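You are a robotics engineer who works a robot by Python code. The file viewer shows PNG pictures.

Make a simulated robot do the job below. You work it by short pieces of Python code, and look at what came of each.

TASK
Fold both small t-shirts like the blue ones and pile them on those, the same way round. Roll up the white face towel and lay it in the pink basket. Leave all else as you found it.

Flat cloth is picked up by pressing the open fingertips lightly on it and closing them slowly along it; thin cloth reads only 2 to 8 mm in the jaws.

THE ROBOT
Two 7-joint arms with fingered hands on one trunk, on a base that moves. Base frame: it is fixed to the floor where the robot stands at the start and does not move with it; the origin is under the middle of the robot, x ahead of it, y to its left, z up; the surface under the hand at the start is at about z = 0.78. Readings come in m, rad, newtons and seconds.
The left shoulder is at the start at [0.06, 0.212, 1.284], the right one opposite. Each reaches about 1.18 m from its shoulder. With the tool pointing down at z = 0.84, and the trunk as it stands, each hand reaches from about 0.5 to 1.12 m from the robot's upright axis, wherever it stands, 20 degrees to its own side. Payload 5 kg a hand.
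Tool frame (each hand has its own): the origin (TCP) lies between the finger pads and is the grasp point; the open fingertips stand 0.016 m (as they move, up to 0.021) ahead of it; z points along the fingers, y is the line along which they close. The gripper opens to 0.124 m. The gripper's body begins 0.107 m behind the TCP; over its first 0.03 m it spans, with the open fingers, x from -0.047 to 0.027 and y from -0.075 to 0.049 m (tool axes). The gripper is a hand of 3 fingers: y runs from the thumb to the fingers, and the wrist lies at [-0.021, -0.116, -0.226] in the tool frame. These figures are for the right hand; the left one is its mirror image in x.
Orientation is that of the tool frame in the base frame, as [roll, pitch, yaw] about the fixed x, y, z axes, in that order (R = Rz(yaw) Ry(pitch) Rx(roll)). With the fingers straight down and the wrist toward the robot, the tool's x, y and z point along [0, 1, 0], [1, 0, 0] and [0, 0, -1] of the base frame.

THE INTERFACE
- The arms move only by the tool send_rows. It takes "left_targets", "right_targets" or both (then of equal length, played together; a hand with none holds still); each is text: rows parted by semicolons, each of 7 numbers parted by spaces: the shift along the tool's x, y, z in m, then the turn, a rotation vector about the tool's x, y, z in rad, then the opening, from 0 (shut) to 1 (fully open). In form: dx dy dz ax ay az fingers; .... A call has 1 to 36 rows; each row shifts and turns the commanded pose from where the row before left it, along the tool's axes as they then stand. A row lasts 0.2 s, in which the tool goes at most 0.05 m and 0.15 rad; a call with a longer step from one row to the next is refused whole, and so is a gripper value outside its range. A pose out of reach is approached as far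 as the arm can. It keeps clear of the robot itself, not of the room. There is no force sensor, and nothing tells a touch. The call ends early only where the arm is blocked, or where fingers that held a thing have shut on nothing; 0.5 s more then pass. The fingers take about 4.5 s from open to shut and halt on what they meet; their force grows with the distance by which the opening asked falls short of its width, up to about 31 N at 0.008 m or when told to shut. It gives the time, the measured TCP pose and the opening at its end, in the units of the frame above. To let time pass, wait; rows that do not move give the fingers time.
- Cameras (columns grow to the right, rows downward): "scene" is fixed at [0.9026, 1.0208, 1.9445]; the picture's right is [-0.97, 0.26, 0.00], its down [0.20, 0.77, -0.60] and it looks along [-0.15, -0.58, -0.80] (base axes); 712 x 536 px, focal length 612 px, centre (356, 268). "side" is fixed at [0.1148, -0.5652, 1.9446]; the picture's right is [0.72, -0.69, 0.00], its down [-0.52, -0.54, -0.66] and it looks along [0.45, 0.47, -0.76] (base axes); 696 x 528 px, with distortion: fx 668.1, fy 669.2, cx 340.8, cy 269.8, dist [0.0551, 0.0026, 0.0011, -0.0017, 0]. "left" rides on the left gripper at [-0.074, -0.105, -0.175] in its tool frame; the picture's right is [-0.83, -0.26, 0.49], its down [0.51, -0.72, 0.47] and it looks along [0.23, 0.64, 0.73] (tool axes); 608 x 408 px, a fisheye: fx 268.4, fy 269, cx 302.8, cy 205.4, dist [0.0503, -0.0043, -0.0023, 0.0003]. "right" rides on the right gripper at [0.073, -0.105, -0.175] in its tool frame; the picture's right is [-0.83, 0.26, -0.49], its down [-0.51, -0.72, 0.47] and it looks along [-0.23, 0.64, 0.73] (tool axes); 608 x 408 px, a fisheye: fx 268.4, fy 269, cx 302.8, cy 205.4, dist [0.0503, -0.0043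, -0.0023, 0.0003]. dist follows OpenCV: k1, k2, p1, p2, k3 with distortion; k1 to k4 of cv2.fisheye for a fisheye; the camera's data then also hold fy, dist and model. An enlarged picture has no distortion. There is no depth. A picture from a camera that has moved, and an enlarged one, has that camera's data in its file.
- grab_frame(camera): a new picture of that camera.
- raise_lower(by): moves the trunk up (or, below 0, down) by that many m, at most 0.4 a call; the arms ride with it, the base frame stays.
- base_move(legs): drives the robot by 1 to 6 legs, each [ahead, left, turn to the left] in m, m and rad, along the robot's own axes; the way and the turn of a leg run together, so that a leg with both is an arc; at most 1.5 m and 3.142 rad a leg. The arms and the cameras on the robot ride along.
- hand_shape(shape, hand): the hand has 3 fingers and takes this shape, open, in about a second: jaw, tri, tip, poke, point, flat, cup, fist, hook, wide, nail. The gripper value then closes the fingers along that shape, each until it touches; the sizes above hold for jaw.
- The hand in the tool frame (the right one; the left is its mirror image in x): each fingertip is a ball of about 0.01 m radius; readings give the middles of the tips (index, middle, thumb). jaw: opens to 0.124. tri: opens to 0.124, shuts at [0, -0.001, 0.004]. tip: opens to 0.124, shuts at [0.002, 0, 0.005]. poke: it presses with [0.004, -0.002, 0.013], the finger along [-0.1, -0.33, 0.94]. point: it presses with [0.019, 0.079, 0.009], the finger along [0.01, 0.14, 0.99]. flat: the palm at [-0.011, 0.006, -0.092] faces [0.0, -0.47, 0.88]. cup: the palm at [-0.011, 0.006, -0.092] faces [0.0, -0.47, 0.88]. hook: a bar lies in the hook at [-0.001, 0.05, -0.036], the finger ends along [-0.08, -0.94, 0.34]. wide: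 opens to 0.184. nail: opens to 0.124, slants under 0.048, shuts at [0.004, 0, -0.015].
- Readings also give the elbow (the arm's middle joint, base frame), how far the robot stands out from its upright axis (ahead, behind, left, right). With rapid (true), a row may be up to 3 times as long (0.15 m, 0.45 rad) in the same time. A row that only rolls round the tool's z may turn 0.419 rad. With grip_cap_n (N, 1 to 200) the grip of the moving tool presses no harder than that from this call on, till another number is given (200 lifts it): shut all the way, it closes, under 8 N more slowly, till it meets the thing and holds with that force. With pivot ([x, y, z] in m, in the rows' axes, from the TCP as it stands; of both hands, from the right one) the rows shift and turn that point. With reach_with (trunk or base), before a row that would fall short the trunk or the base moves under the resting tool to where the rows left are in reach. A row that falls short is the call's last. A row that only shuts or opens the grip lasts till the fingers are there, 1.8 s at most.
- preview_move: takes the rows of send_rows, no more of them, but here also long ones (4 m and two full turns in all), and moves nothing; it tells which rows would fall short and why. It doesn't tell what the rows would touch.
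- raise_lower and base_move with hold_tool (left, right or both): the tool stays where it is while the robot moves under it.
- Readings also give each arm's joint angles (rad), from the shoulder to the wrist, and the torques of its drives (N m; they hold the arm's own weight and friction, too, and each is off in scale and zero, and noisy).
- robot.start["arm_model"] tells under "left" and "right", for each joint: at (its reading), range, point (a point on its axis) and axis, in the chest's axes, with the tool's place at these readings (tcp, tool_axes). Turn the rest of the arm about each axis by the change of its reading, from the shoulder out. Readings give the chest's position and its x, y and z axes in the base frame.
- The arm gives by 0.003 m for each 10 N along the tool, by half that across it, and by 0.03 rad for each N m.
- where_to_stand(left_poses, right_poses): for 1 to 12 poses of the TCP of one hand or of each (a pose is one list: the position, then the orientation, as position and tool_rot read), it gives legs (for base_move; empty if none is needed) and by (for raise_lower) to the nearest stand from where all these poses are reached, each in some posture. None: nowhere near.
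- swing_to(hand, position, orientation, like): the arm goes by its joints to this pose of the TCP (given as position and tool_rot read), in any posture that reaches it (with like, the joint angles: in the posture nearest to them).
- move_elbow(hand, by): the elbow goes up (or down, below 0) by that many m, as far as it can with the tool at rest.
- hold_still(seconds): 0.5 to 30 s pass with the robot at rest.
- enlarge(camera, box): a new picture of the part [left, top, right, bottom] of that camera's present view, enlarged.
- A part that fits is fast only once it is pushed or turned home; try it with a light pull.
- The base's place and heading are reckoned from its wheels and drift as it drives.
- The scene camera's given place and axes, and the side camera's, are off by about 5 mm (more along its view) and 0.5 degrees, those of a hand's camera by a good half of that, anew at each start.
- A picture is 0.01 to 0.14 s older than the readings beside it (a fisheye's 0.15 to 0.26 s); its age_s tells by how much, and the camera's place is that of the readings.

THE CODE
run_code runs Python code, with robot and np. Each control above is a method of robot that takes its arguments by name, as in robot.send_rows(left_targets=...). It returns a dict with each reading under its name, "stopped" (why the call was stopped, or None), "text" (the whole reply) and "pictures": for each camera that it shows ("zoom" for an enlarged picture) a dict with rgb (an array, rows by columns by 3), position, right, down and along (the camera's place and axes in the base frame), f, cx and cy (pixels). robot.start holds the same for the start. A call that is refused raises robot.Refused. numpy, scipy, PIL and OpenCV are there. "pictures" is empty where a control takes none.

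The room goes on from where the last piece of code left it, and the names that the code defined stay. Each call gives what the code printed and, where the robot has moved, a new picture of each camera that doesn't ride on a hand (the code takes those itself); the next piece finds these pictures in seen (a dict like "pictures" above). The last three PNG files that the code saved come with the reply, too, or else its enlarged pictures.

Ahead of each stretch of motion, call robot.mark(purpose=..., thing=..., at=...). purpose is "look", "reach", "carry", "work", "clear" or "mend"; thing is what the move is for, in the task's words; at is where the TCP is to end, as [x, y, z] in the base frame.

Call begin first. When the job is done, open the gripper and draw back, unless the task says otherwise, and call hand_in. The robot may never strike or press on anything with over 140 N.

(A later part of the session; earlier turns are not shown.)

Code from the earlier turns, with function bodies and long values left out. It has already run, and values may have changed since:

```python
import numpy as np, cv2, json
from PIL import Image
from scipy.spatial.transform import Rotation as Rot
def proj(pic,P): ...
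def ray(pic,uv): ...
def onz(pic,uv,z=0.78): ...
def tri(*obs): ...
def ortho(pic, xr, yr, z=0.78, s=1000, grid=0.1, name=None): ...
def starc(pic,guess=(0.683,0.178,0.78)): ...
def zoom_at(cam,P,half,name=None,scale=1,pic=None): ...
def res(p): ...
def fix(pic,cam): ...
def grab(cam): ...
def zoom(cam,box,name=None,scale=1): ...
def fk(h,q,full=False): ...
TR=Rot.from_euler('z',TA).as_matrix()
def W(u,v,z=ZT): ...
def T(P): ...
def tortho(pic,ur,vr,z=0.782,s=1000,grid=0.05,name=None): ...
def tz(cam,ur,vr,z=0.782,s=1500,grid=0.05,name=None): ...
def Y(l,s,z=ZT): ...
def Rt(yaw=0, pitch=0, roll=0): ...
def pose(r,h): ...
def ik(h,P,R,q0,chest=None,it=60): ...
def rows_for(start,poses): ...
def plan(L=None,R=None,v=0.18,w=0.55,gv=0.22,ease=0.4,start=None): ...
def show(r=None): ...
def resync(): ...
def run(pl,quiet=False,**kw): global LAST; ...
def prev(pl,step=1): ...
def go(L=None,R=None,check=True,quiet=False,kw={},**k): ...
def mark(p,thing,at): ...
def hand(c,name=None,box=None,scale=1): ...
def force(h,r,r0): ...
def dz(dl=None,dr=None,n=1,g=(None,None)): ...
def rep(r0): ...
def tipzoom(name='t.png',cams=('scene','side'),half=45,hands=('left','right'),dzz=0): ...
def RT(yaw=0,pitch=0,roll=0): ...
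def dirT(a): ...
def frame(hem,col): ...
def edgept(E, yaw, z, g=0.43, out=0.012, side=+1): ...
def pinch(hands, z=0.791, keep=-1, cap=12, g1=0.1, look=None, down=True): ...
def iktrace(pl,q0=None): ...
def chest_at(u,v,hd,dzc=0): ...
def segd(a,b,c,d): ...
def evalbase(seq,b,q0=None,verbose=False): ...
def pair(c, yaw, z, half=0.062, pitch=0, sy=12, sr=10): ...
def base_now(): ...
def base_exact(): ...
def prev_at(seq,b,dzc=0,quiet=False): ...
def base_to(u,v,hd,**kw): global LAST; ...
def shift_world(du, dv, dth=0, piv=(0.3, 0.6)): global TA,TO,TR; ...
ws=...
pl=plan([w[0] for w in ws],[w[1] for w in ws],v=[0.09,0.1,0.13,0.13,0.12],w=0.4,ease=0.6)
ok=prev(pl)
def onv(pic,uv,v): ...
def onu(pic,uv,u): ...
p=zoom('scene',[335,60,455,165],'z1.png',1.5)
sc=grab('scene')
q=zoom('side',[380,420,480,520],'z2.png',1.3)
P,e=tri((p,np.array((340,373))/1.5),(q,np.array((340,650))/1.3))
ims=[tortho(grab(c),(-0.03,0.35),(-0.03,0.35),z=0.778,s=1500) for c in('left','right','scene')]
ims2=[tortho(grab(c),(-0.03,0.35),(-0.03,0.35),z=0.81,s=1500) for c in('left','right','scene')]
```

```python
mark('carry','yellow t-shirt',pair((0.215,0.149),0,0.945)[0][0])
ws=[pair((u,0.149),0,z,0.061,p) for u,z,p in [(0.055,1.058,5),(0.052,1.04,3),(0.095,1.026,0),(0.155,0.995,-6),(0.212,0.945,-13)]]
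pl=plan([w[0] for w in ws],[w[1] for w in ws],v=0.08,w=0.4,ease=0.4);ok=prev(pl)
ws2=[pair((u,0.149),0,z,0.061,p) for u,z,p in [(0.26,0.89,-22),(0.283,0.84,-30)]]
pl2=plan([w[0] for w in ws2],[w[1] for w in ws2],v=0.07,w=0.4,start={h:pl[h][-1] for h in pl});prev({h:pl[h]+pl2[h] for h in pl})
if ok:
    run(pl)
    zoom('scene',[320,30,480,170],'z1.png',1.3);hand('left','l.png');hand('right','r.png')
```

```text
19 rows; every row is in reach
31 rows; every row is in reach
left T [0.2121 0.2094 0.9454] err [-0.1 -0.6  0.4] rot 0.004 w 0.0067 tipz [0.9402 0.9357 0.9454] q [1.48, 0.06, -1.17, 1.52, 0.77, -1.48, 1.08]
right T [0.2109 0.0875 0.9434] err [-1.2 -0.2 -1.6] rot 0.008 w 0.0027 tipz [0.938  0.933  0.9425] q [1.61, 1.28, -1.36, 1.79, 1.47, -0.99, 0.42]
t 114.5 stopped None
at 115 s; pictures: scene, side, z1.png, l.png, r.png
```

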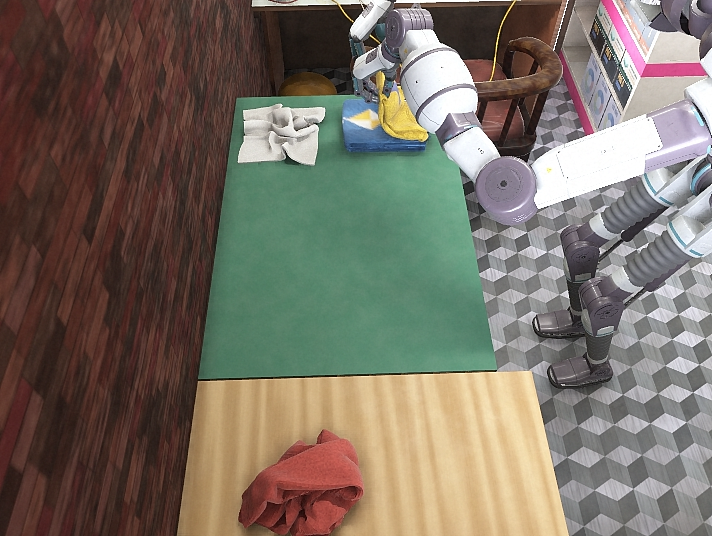

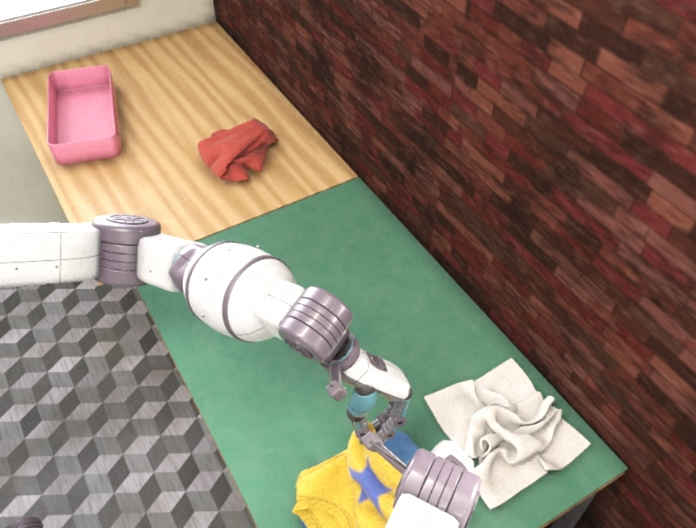

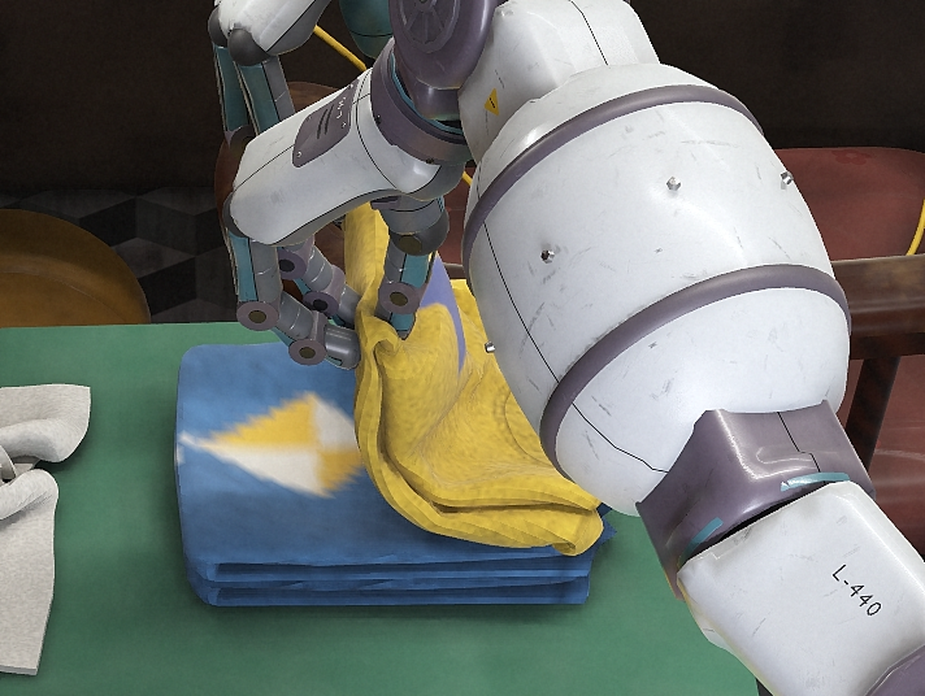

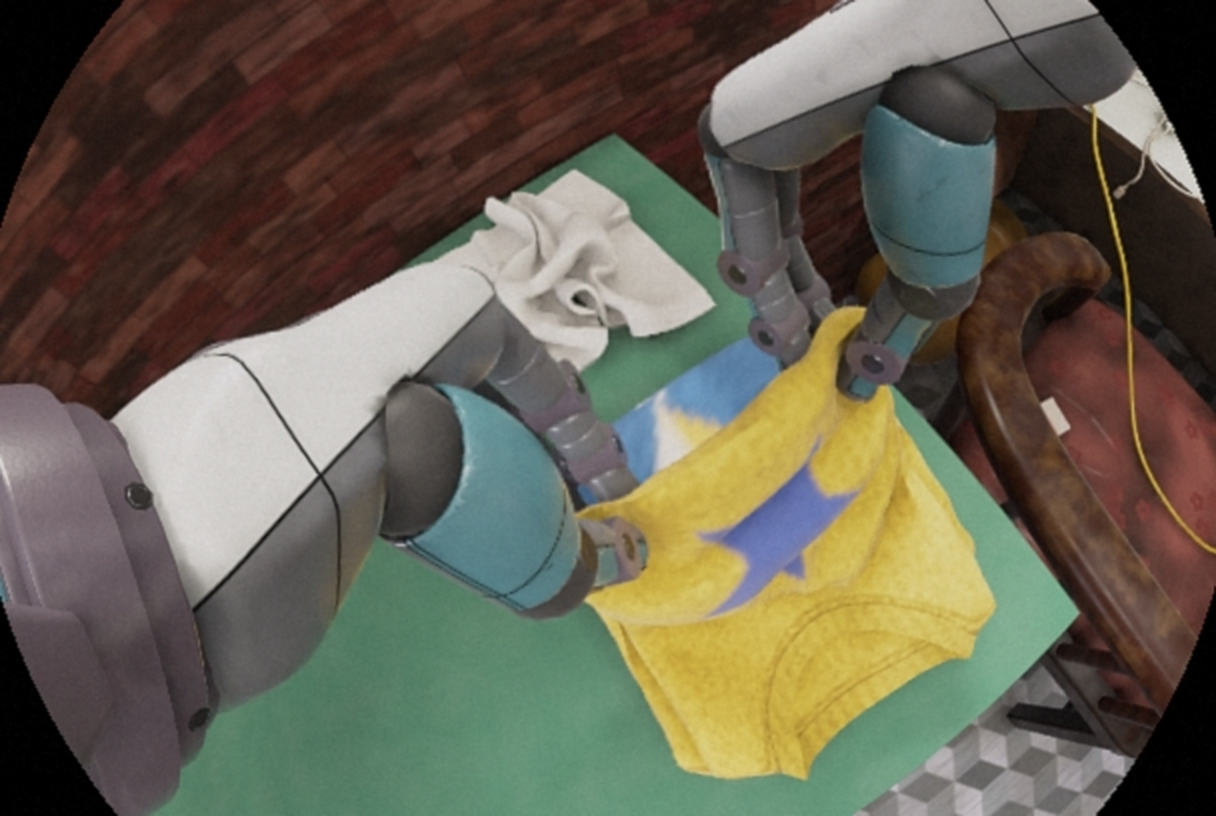

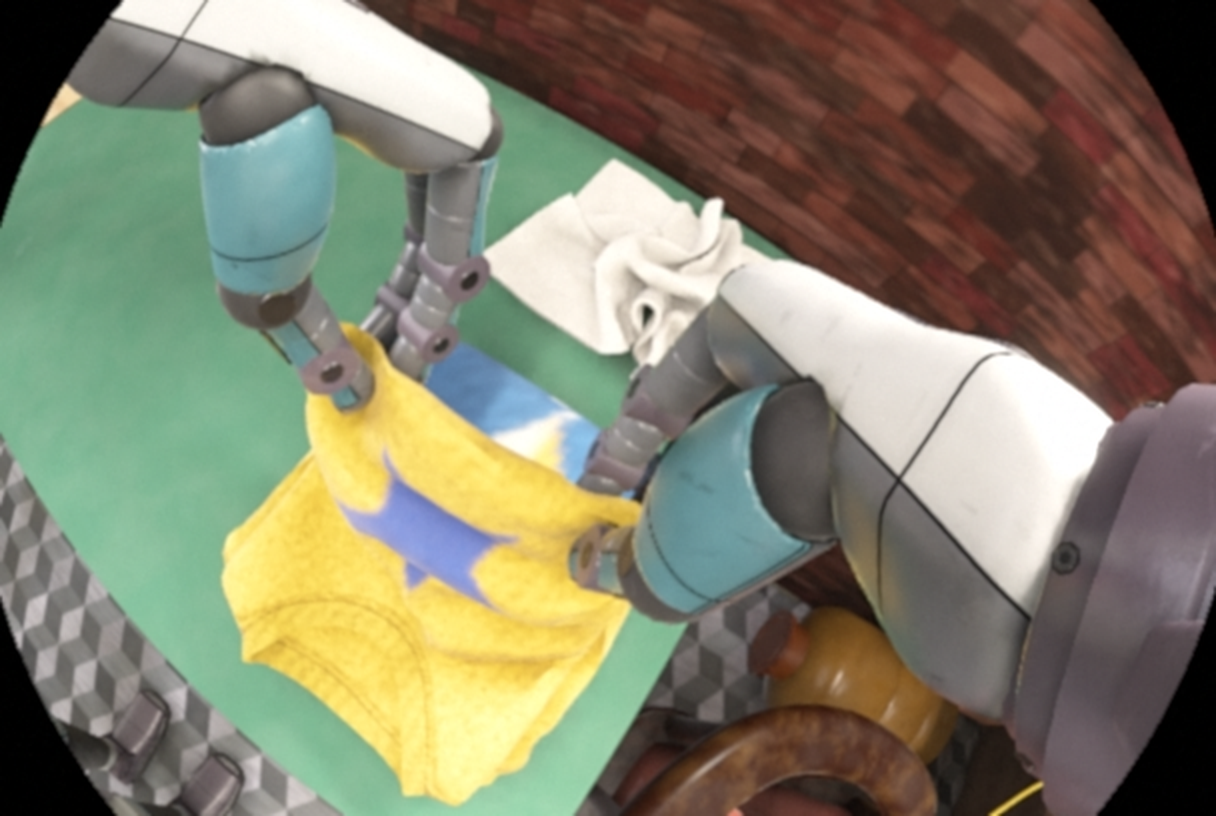

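```python
mark('carry','yellow t-shirt',ws2[-1][0][0])
run(pl2)
ims=[tortho(grab(c),(0.0,0.36),(-0.0,0.32),z=0.83,s=1600) for c in('left','right','side')]
Image.fromarray(np.hstack(ims)).save('o1.png')
zoom('scene',[320,60,460,170],'z1.png',1.3);
```

```text
left T [0.2833 0.2088 0.8414] err [ 0.  -1.2  1.4] rot 0.004 w 0.0065 tipz [0.8329 0.8283 0.845 ] q [1.58, -0.07, -1.34, 0.92, 1.2, -1.27, 0.82]
right T [0.2819 0.0881 0.8396] err [-1.   0.3 -0.4] rot 0.009 w 0.0024 tipz [0.832  0.8262 0.8426] q [1.6, 0.96, -1.42, 1.27, 1.64, -1.18, 0.21]
t 118.3 stopped None
at 119 s; pictures: scene, side, o1.png, z1.png
```

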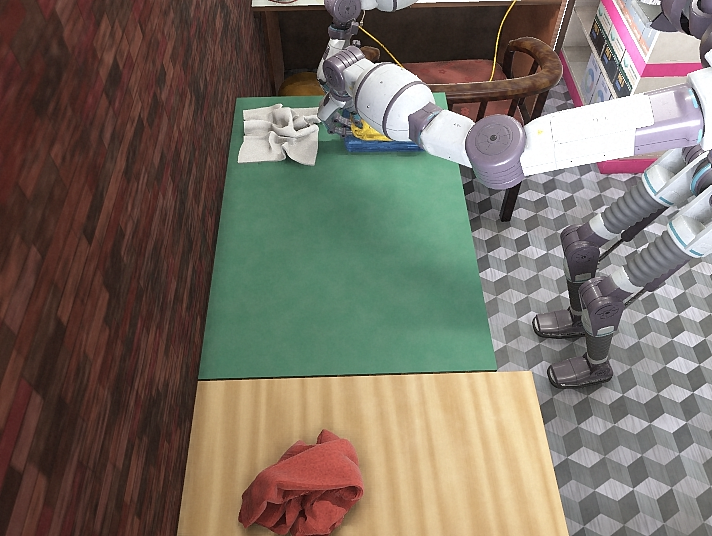

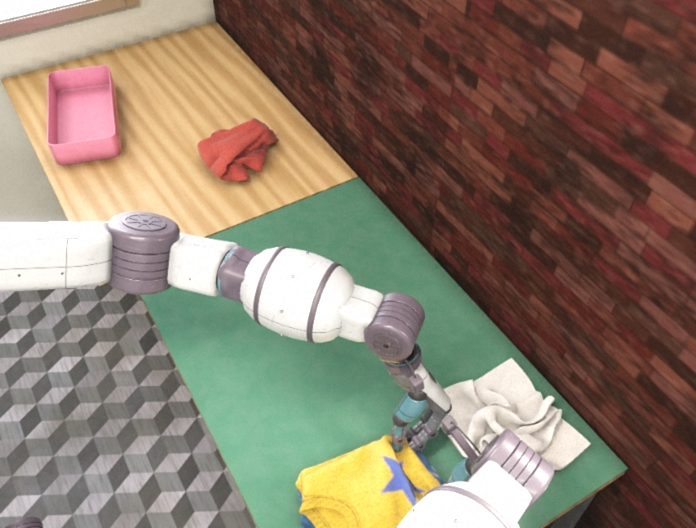

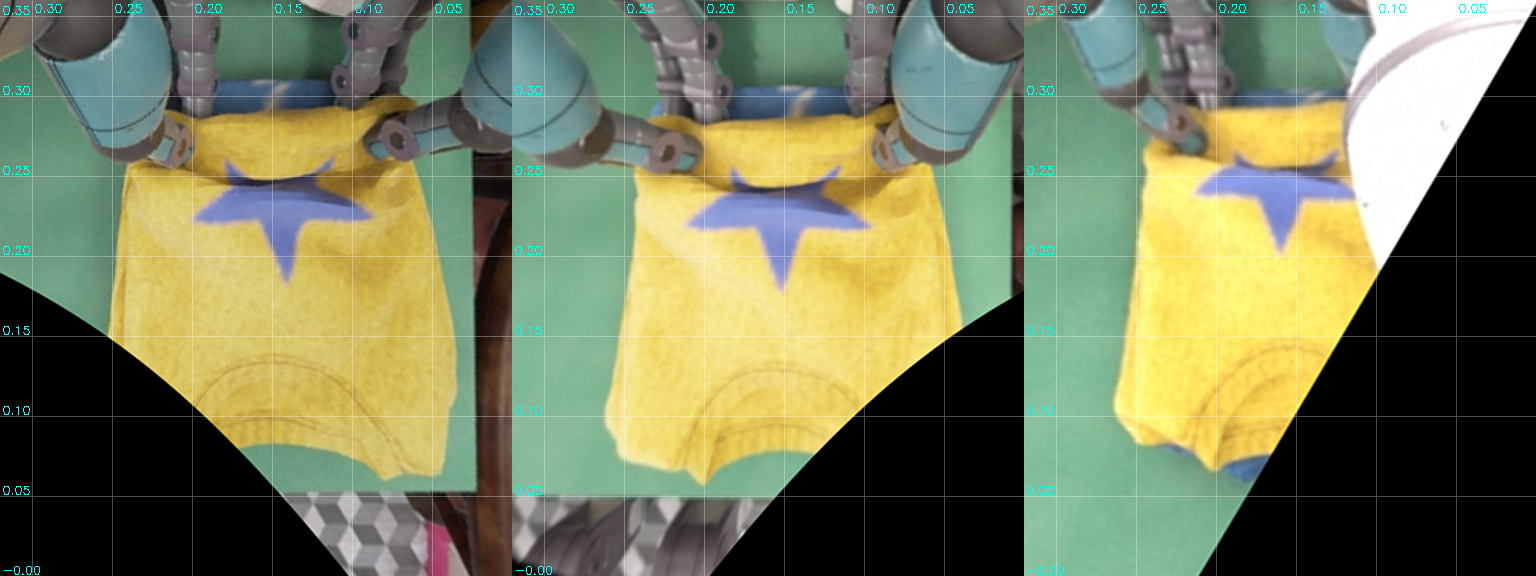

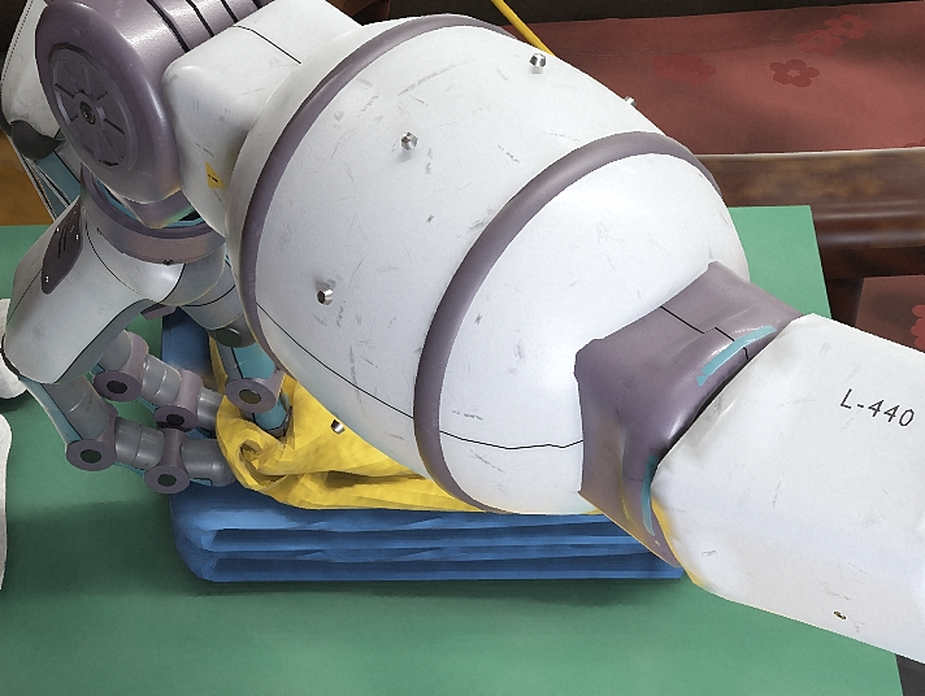

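```python
mark('clear','yellow t-shirt',pair((0.35,0.149),0,0.92)[0][0])
rel=[(*pair((0.289,0.149),0,0.838,0.063,-30),0.0),(*pair((0.296,0.149),0,0.84,0.063,-29),0.14),(*pair((0.302,0.149),0,0.842,0.063,-27),0.24)]
rel={'left':[(*r[0],r[2]) for r in rel],'right':[(*r[1],r[2]) for r in rel]}
ws=[pair((u,0.149),0,z,hf,p) for u,z,hf,p in [(0.325,0.846,0.063,-15),(0.345,0.853,0.064,-5),(0.35,0.92,0.075,0)]]
pl=plan([w[0] for w in ws],[w[1] for w in ws],v=[0.05,0.05,0.1],w=0.45,start={h:rel[h][-1] for h in rel});pl={h:rel[h]+pl[h] for h in pl}
if prev(pl):
    run(pl)
    ims=[tortho(grab(c),(0.0,0.36),(-0.0,0.32),z=0.83,s=1600) for c in('left','right','side')]
    Image.fromarray(np.hstack(ims)).save('o1.png')
    zoom('scene',[320,60,460,170],'z1.png',1.3);
```

```text
13 rows; every row is in reach
left T [0.3506 0.2231 0.9197] err [ 0.4 -1.  -0.3] rot 0.004 w 0.0292 tipz [0.9158 0.9118 0.9155] q [1.73, 0.07, -1.53, 1.25, 0.86, -1.02, 1.12]
right T [0.3493 0.0734 0.918 ] err [-0.8 -0.4 -2. ] rot 0.002 w 0.03 tipz [0.914  0.9107 0.914 ] q [1.6, 1.11, -1.35, 1.49, 1.43, -0.77, 0.26]
t 121.6 stopped None
at 122 s; pictures: scene, side, o1.png, z1.png
```

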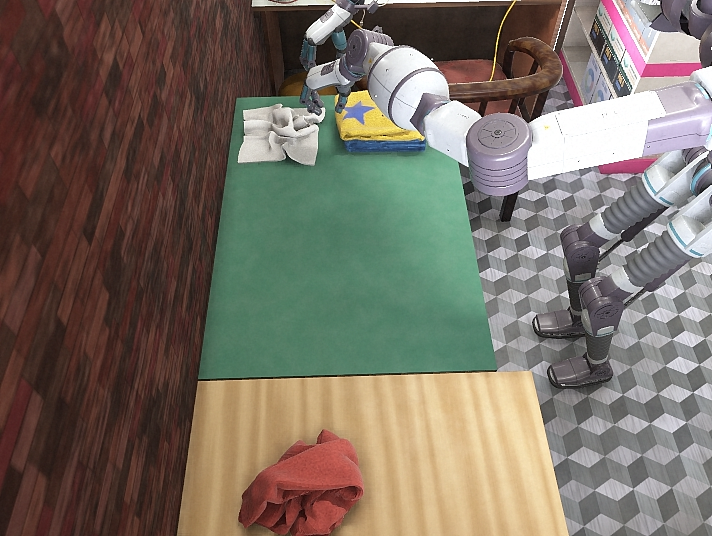

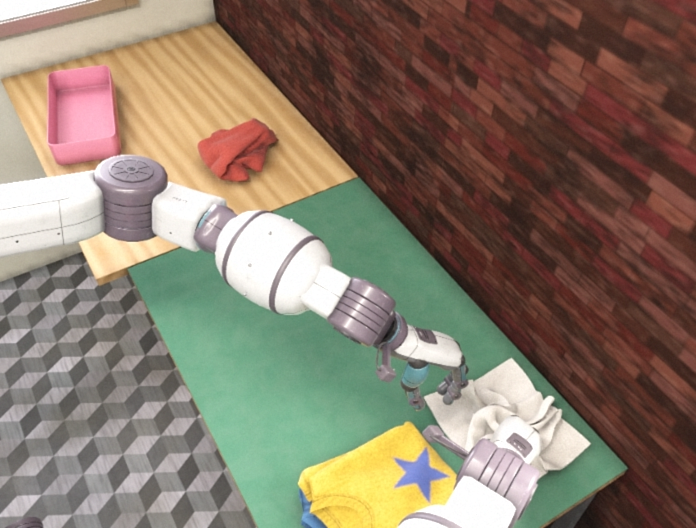

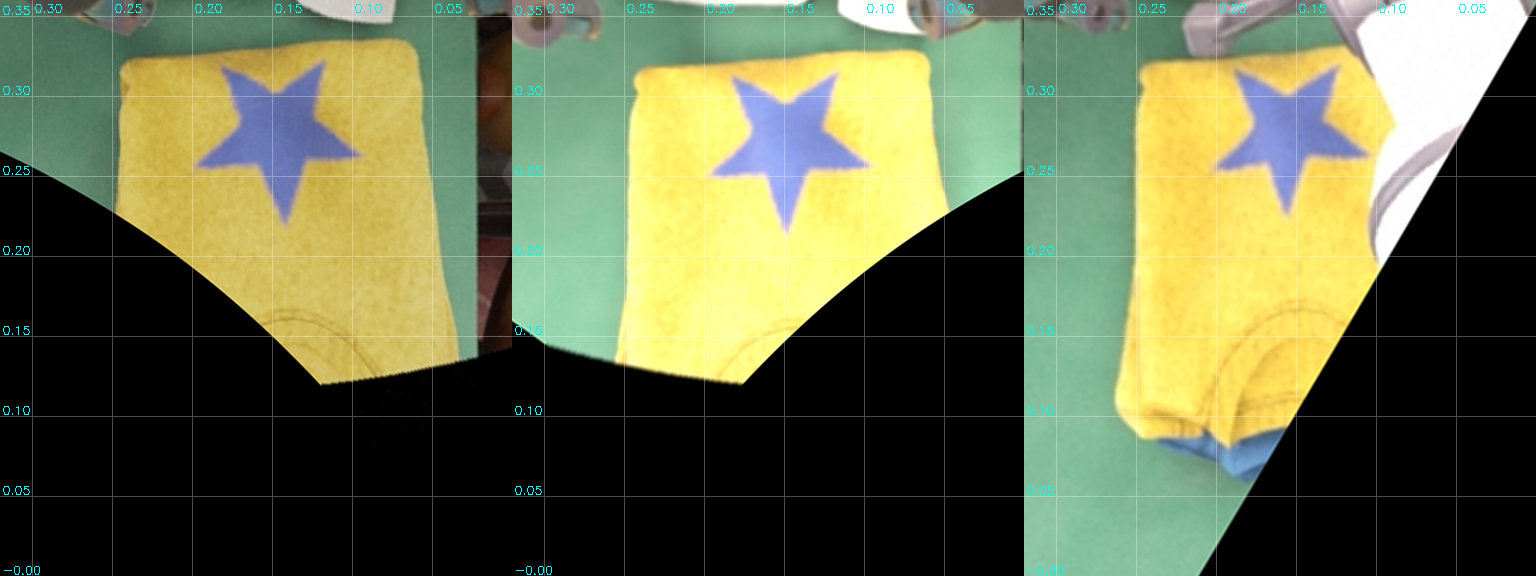

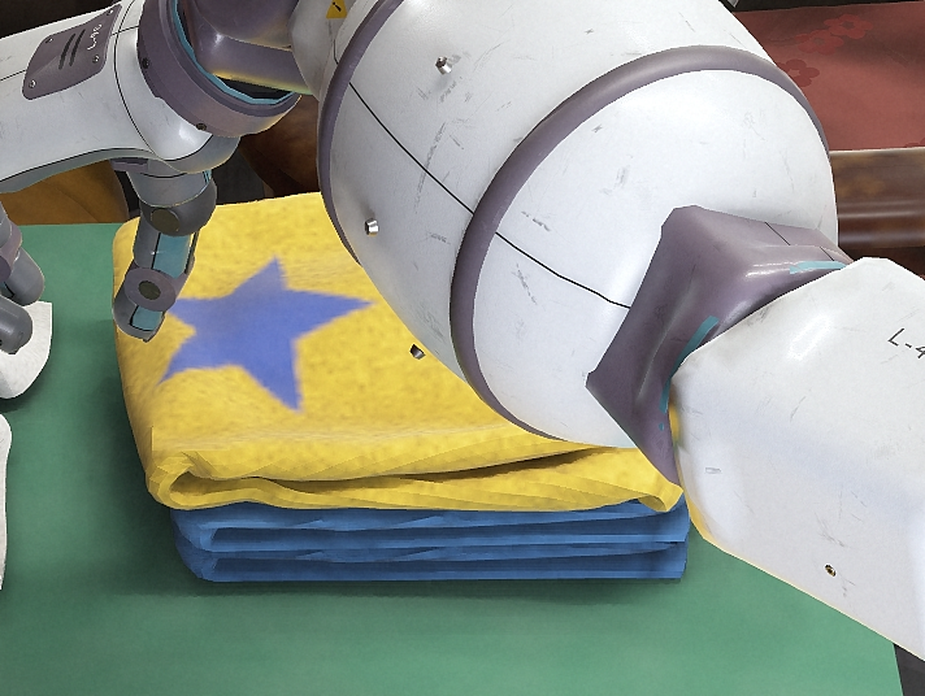

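```python
Zr=zoom('scene',[232,424,372,536],'z1.png',2.0)
Zs=zoom('side',[188,110,288,190],'z2.png',1.9)
print(Zr['rgb'].shape,Zs['rgb'].shape)
```

```text
(536, 712, 3) (524, 696, 3)
at 122 s; pictures: z1.png, z2.png
```

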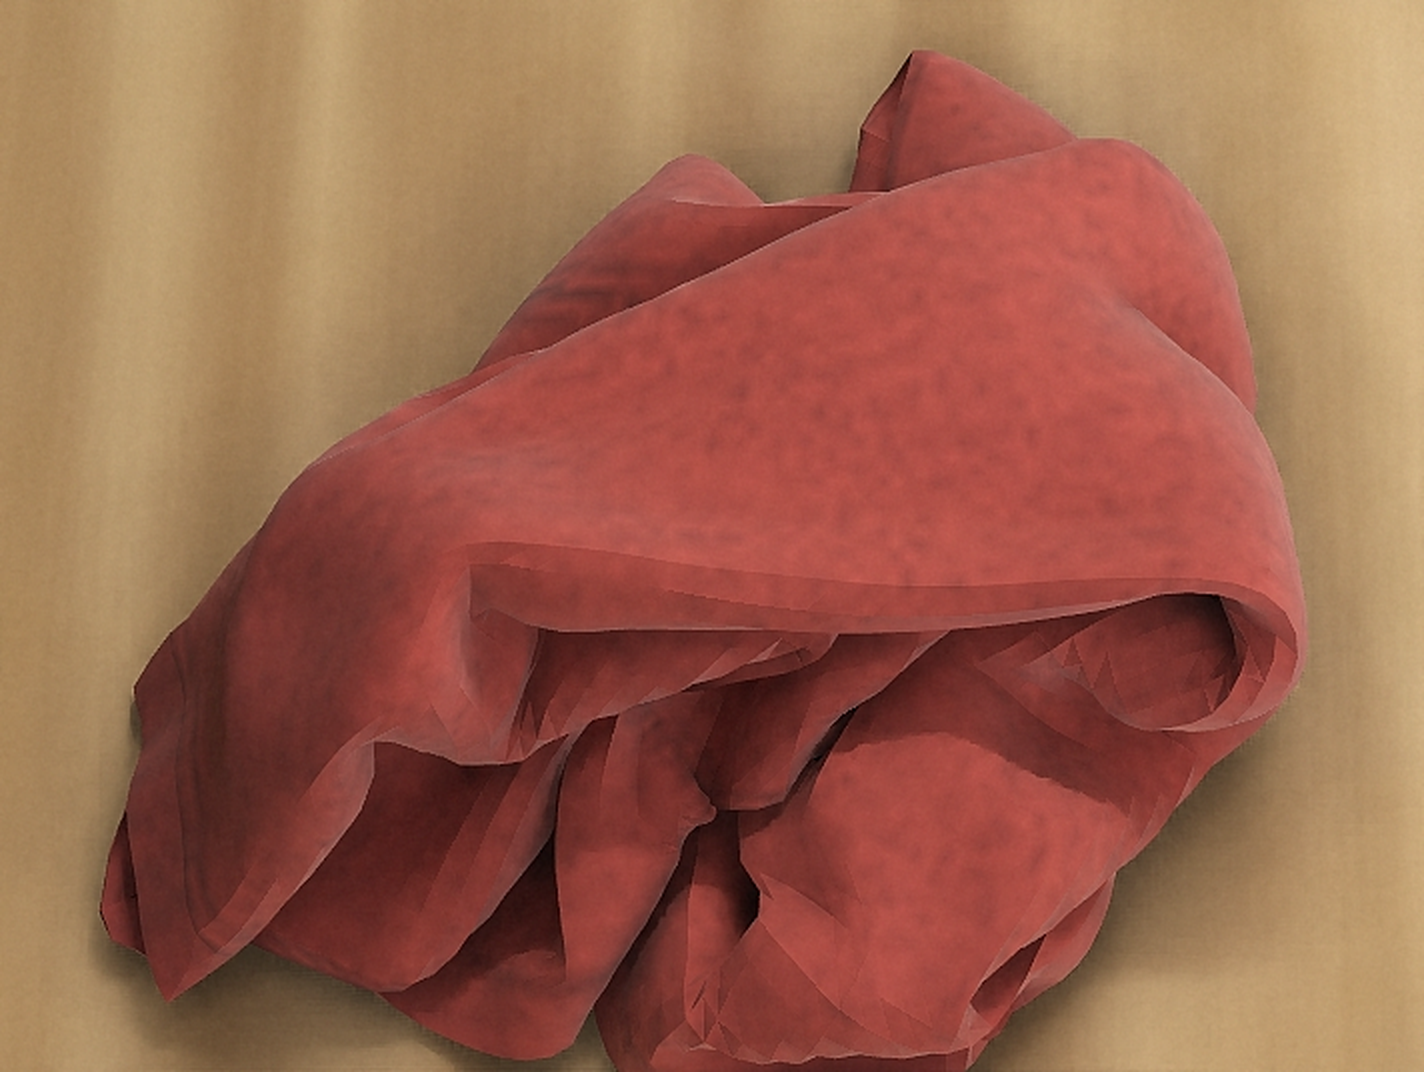

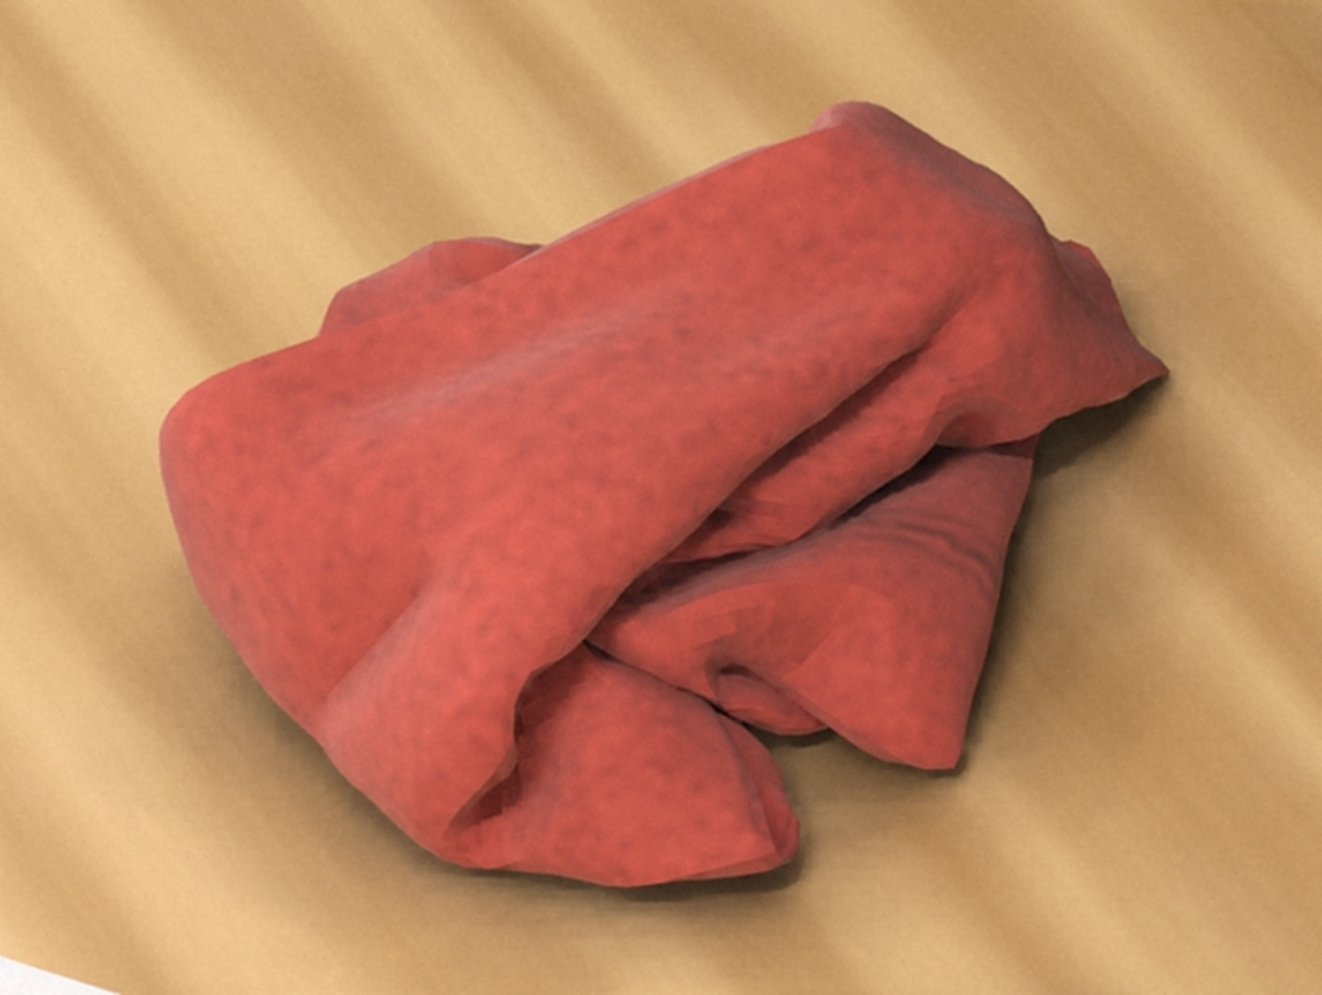

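```python
def t2(a,b):
    P,e=tri((Zr,np.array(a)/2.0),(Zs,np.array(b)/1.9));print(a,b,T(P).round(3),'err %.4f'%e[0])
t2((135,690),(1168,372));t2((920,52),(790,858));t2((690,155),(955,768));t2((475,560),(850,102));t2((172,1000),(1085,245));t2((1270,600),(175,405));t2((375,745),(1000,180))
for z in (0.78,0.8,0.82): 
    print(z,T(onz(Zr,np.array((172,1000))/2,z)).round(3),(proj(Zs,onz(Zr,np.array((172,1000))/2,z))*1.9).round())
```

```text
(135, 690) (1168, 372) [0.517 1.167 0.78 ] err 0.0006
(920, 52) (790, 858) [0.366 1.047 0.793] err 0.0017
(690, 155) (955, 768) [0.413 1.065 0.785] err 0.0010
(475, 560) (850, 102) [0.446 1.172 0.874] err 0.0049
(172, 1000) (1085, 245) [0.514 1.221 0.777] err 0.0079
(1270, 600) (175, 405) [0.297 1.179 0.851] err 0.0010
(375, 745) (1000, 180) [0.476 1.189 0.828] err 0.0130
0.78 [0.506 1.224 0.78 ] [1012.  250.]
0.8 [0.503 1.229 0.8  ] [981. 171.]
0.82 [0.499 1.234 0.82 ] [949.  90.]
at 122 s; pictures: none, as the robot has not moved
```

```python
def rel(x,y,z,yaw=0,pitch=0,roll=0):
    p,h=base_exact();Rz=Rot.from_euler('z',h).as_matrix();return p+Rz@np.array([x,y,z]),Rz@Rt(yaw,pitch,roll)
mark('reach','red t-shirt',W(0.43,1.16,1.0))
pl=plan([(*rel(0.78,0.0,0.98,-15,8,5),0.3),(*rel(0.62,0.34,1.03,-25,20),0.4)],[(*rel(0.80,-0.30,0.98,20,5,-5),0.3),(*rel(0.84,0.0,1.0,45,10),0.4)],v=0.2)
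if prev(pl):
    run(pl);base_to(-0.38,0.93,15)
    hand('left','l.png');hand('right','r.png')
```

```text
19 rows; every row is in reach
left T [0.1186 0.8226 1.0301] err [ 0.8 -1.5  0.1] rot 0.002 w 0.0473 tipz [1.0368 1.0369 1.0141] q [1.75, 1.55, -1.54, 2.24, 0.97, -0.48, 0.57]
right T [0.3536 0.4941 0.9995] err [-0.4 -0.9 -0.5] rot 0.004 w 0.0478 tipz [1.0003 1.0009 0.9908] q [1.73, 0.62, -1.39, 1.59, 1.2, -0.81, 0.23]
t 125.9 stopped None
base T [-0.384  0.926] hd 15.0 [0.09, 0.6045, 0.03] None
left T [0.1279 1.4146 1.0305] err [0. 0. 0.] rot 0.000 w 0.0473 tipz [1.0372 1.0373 1.0145] q [1.75, 1.55, -1.54, 2.24, 0.97, -0.49, 0.57]
right T [0.4275 1.1421 0.9997] err [0. 0. 0.] rot 0.000 w 0.0481 tipz [1.0005 1.0011 0.991 ] q [1.73, 0.62, -1.39, 1.59, 1.2, -0.81, 0.23]
t 130.6 stopped None
at 131 s; pictures: scene, side, l.png, r.png
```

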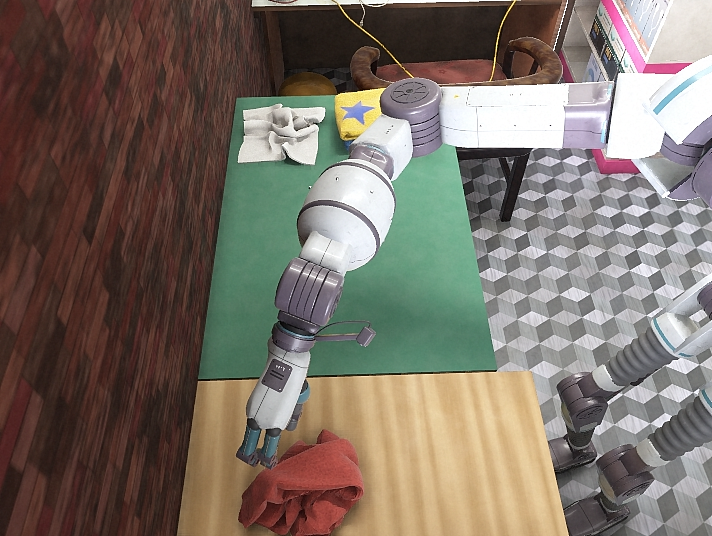

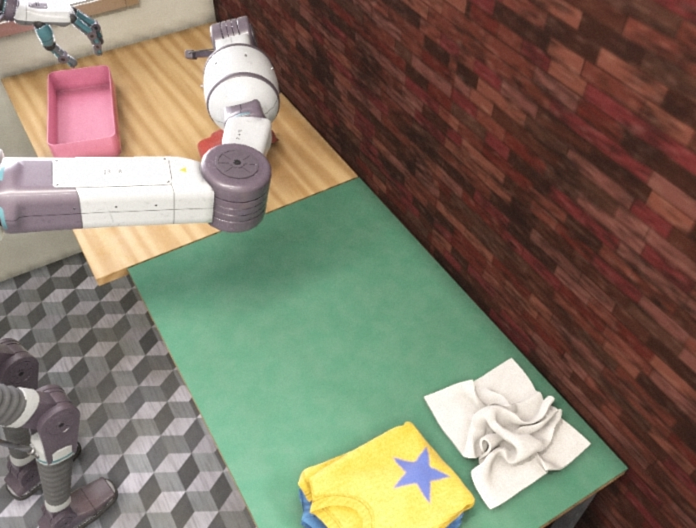

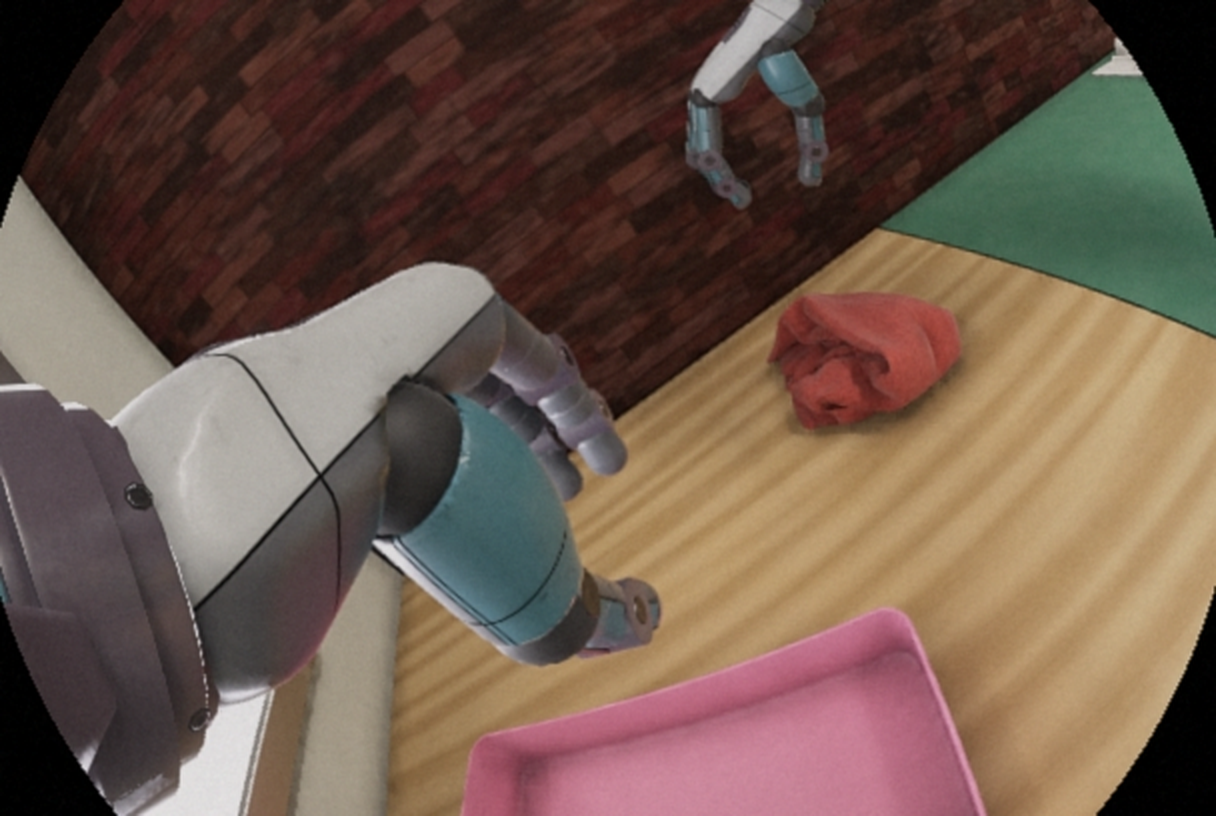

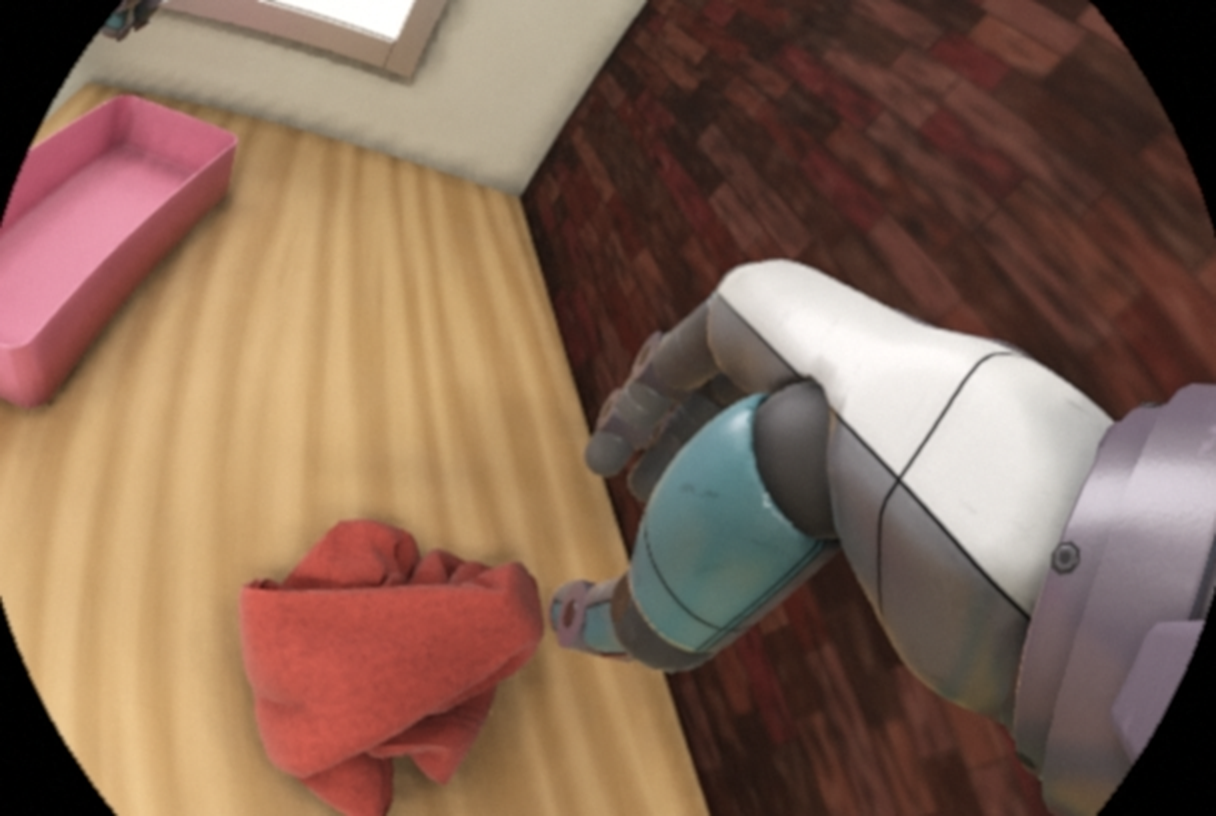

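```python
Zl=zoom('left',[378,135,488,225],'z1.png',2.0)
Zh=zoom('right',[110,250,285,408],'z2.png',1.8)
ims=[tortho(grab(c),(0.1,0.7),(0.8,1.9),z=0.778,s=800) for c in('left','right','scene','side')]
Image.fromarray(np.vstack([np.hstack(ims[:2]),np.hstack(ims[2:])])).save('o1.png')
print(Zl['rgb'].shape,Zh['rgb'].shape)
```

```text
(608, 608, 3) (608, 608, 3)
at 131 s; pictures: z1.png, z2.png, o1.png
```

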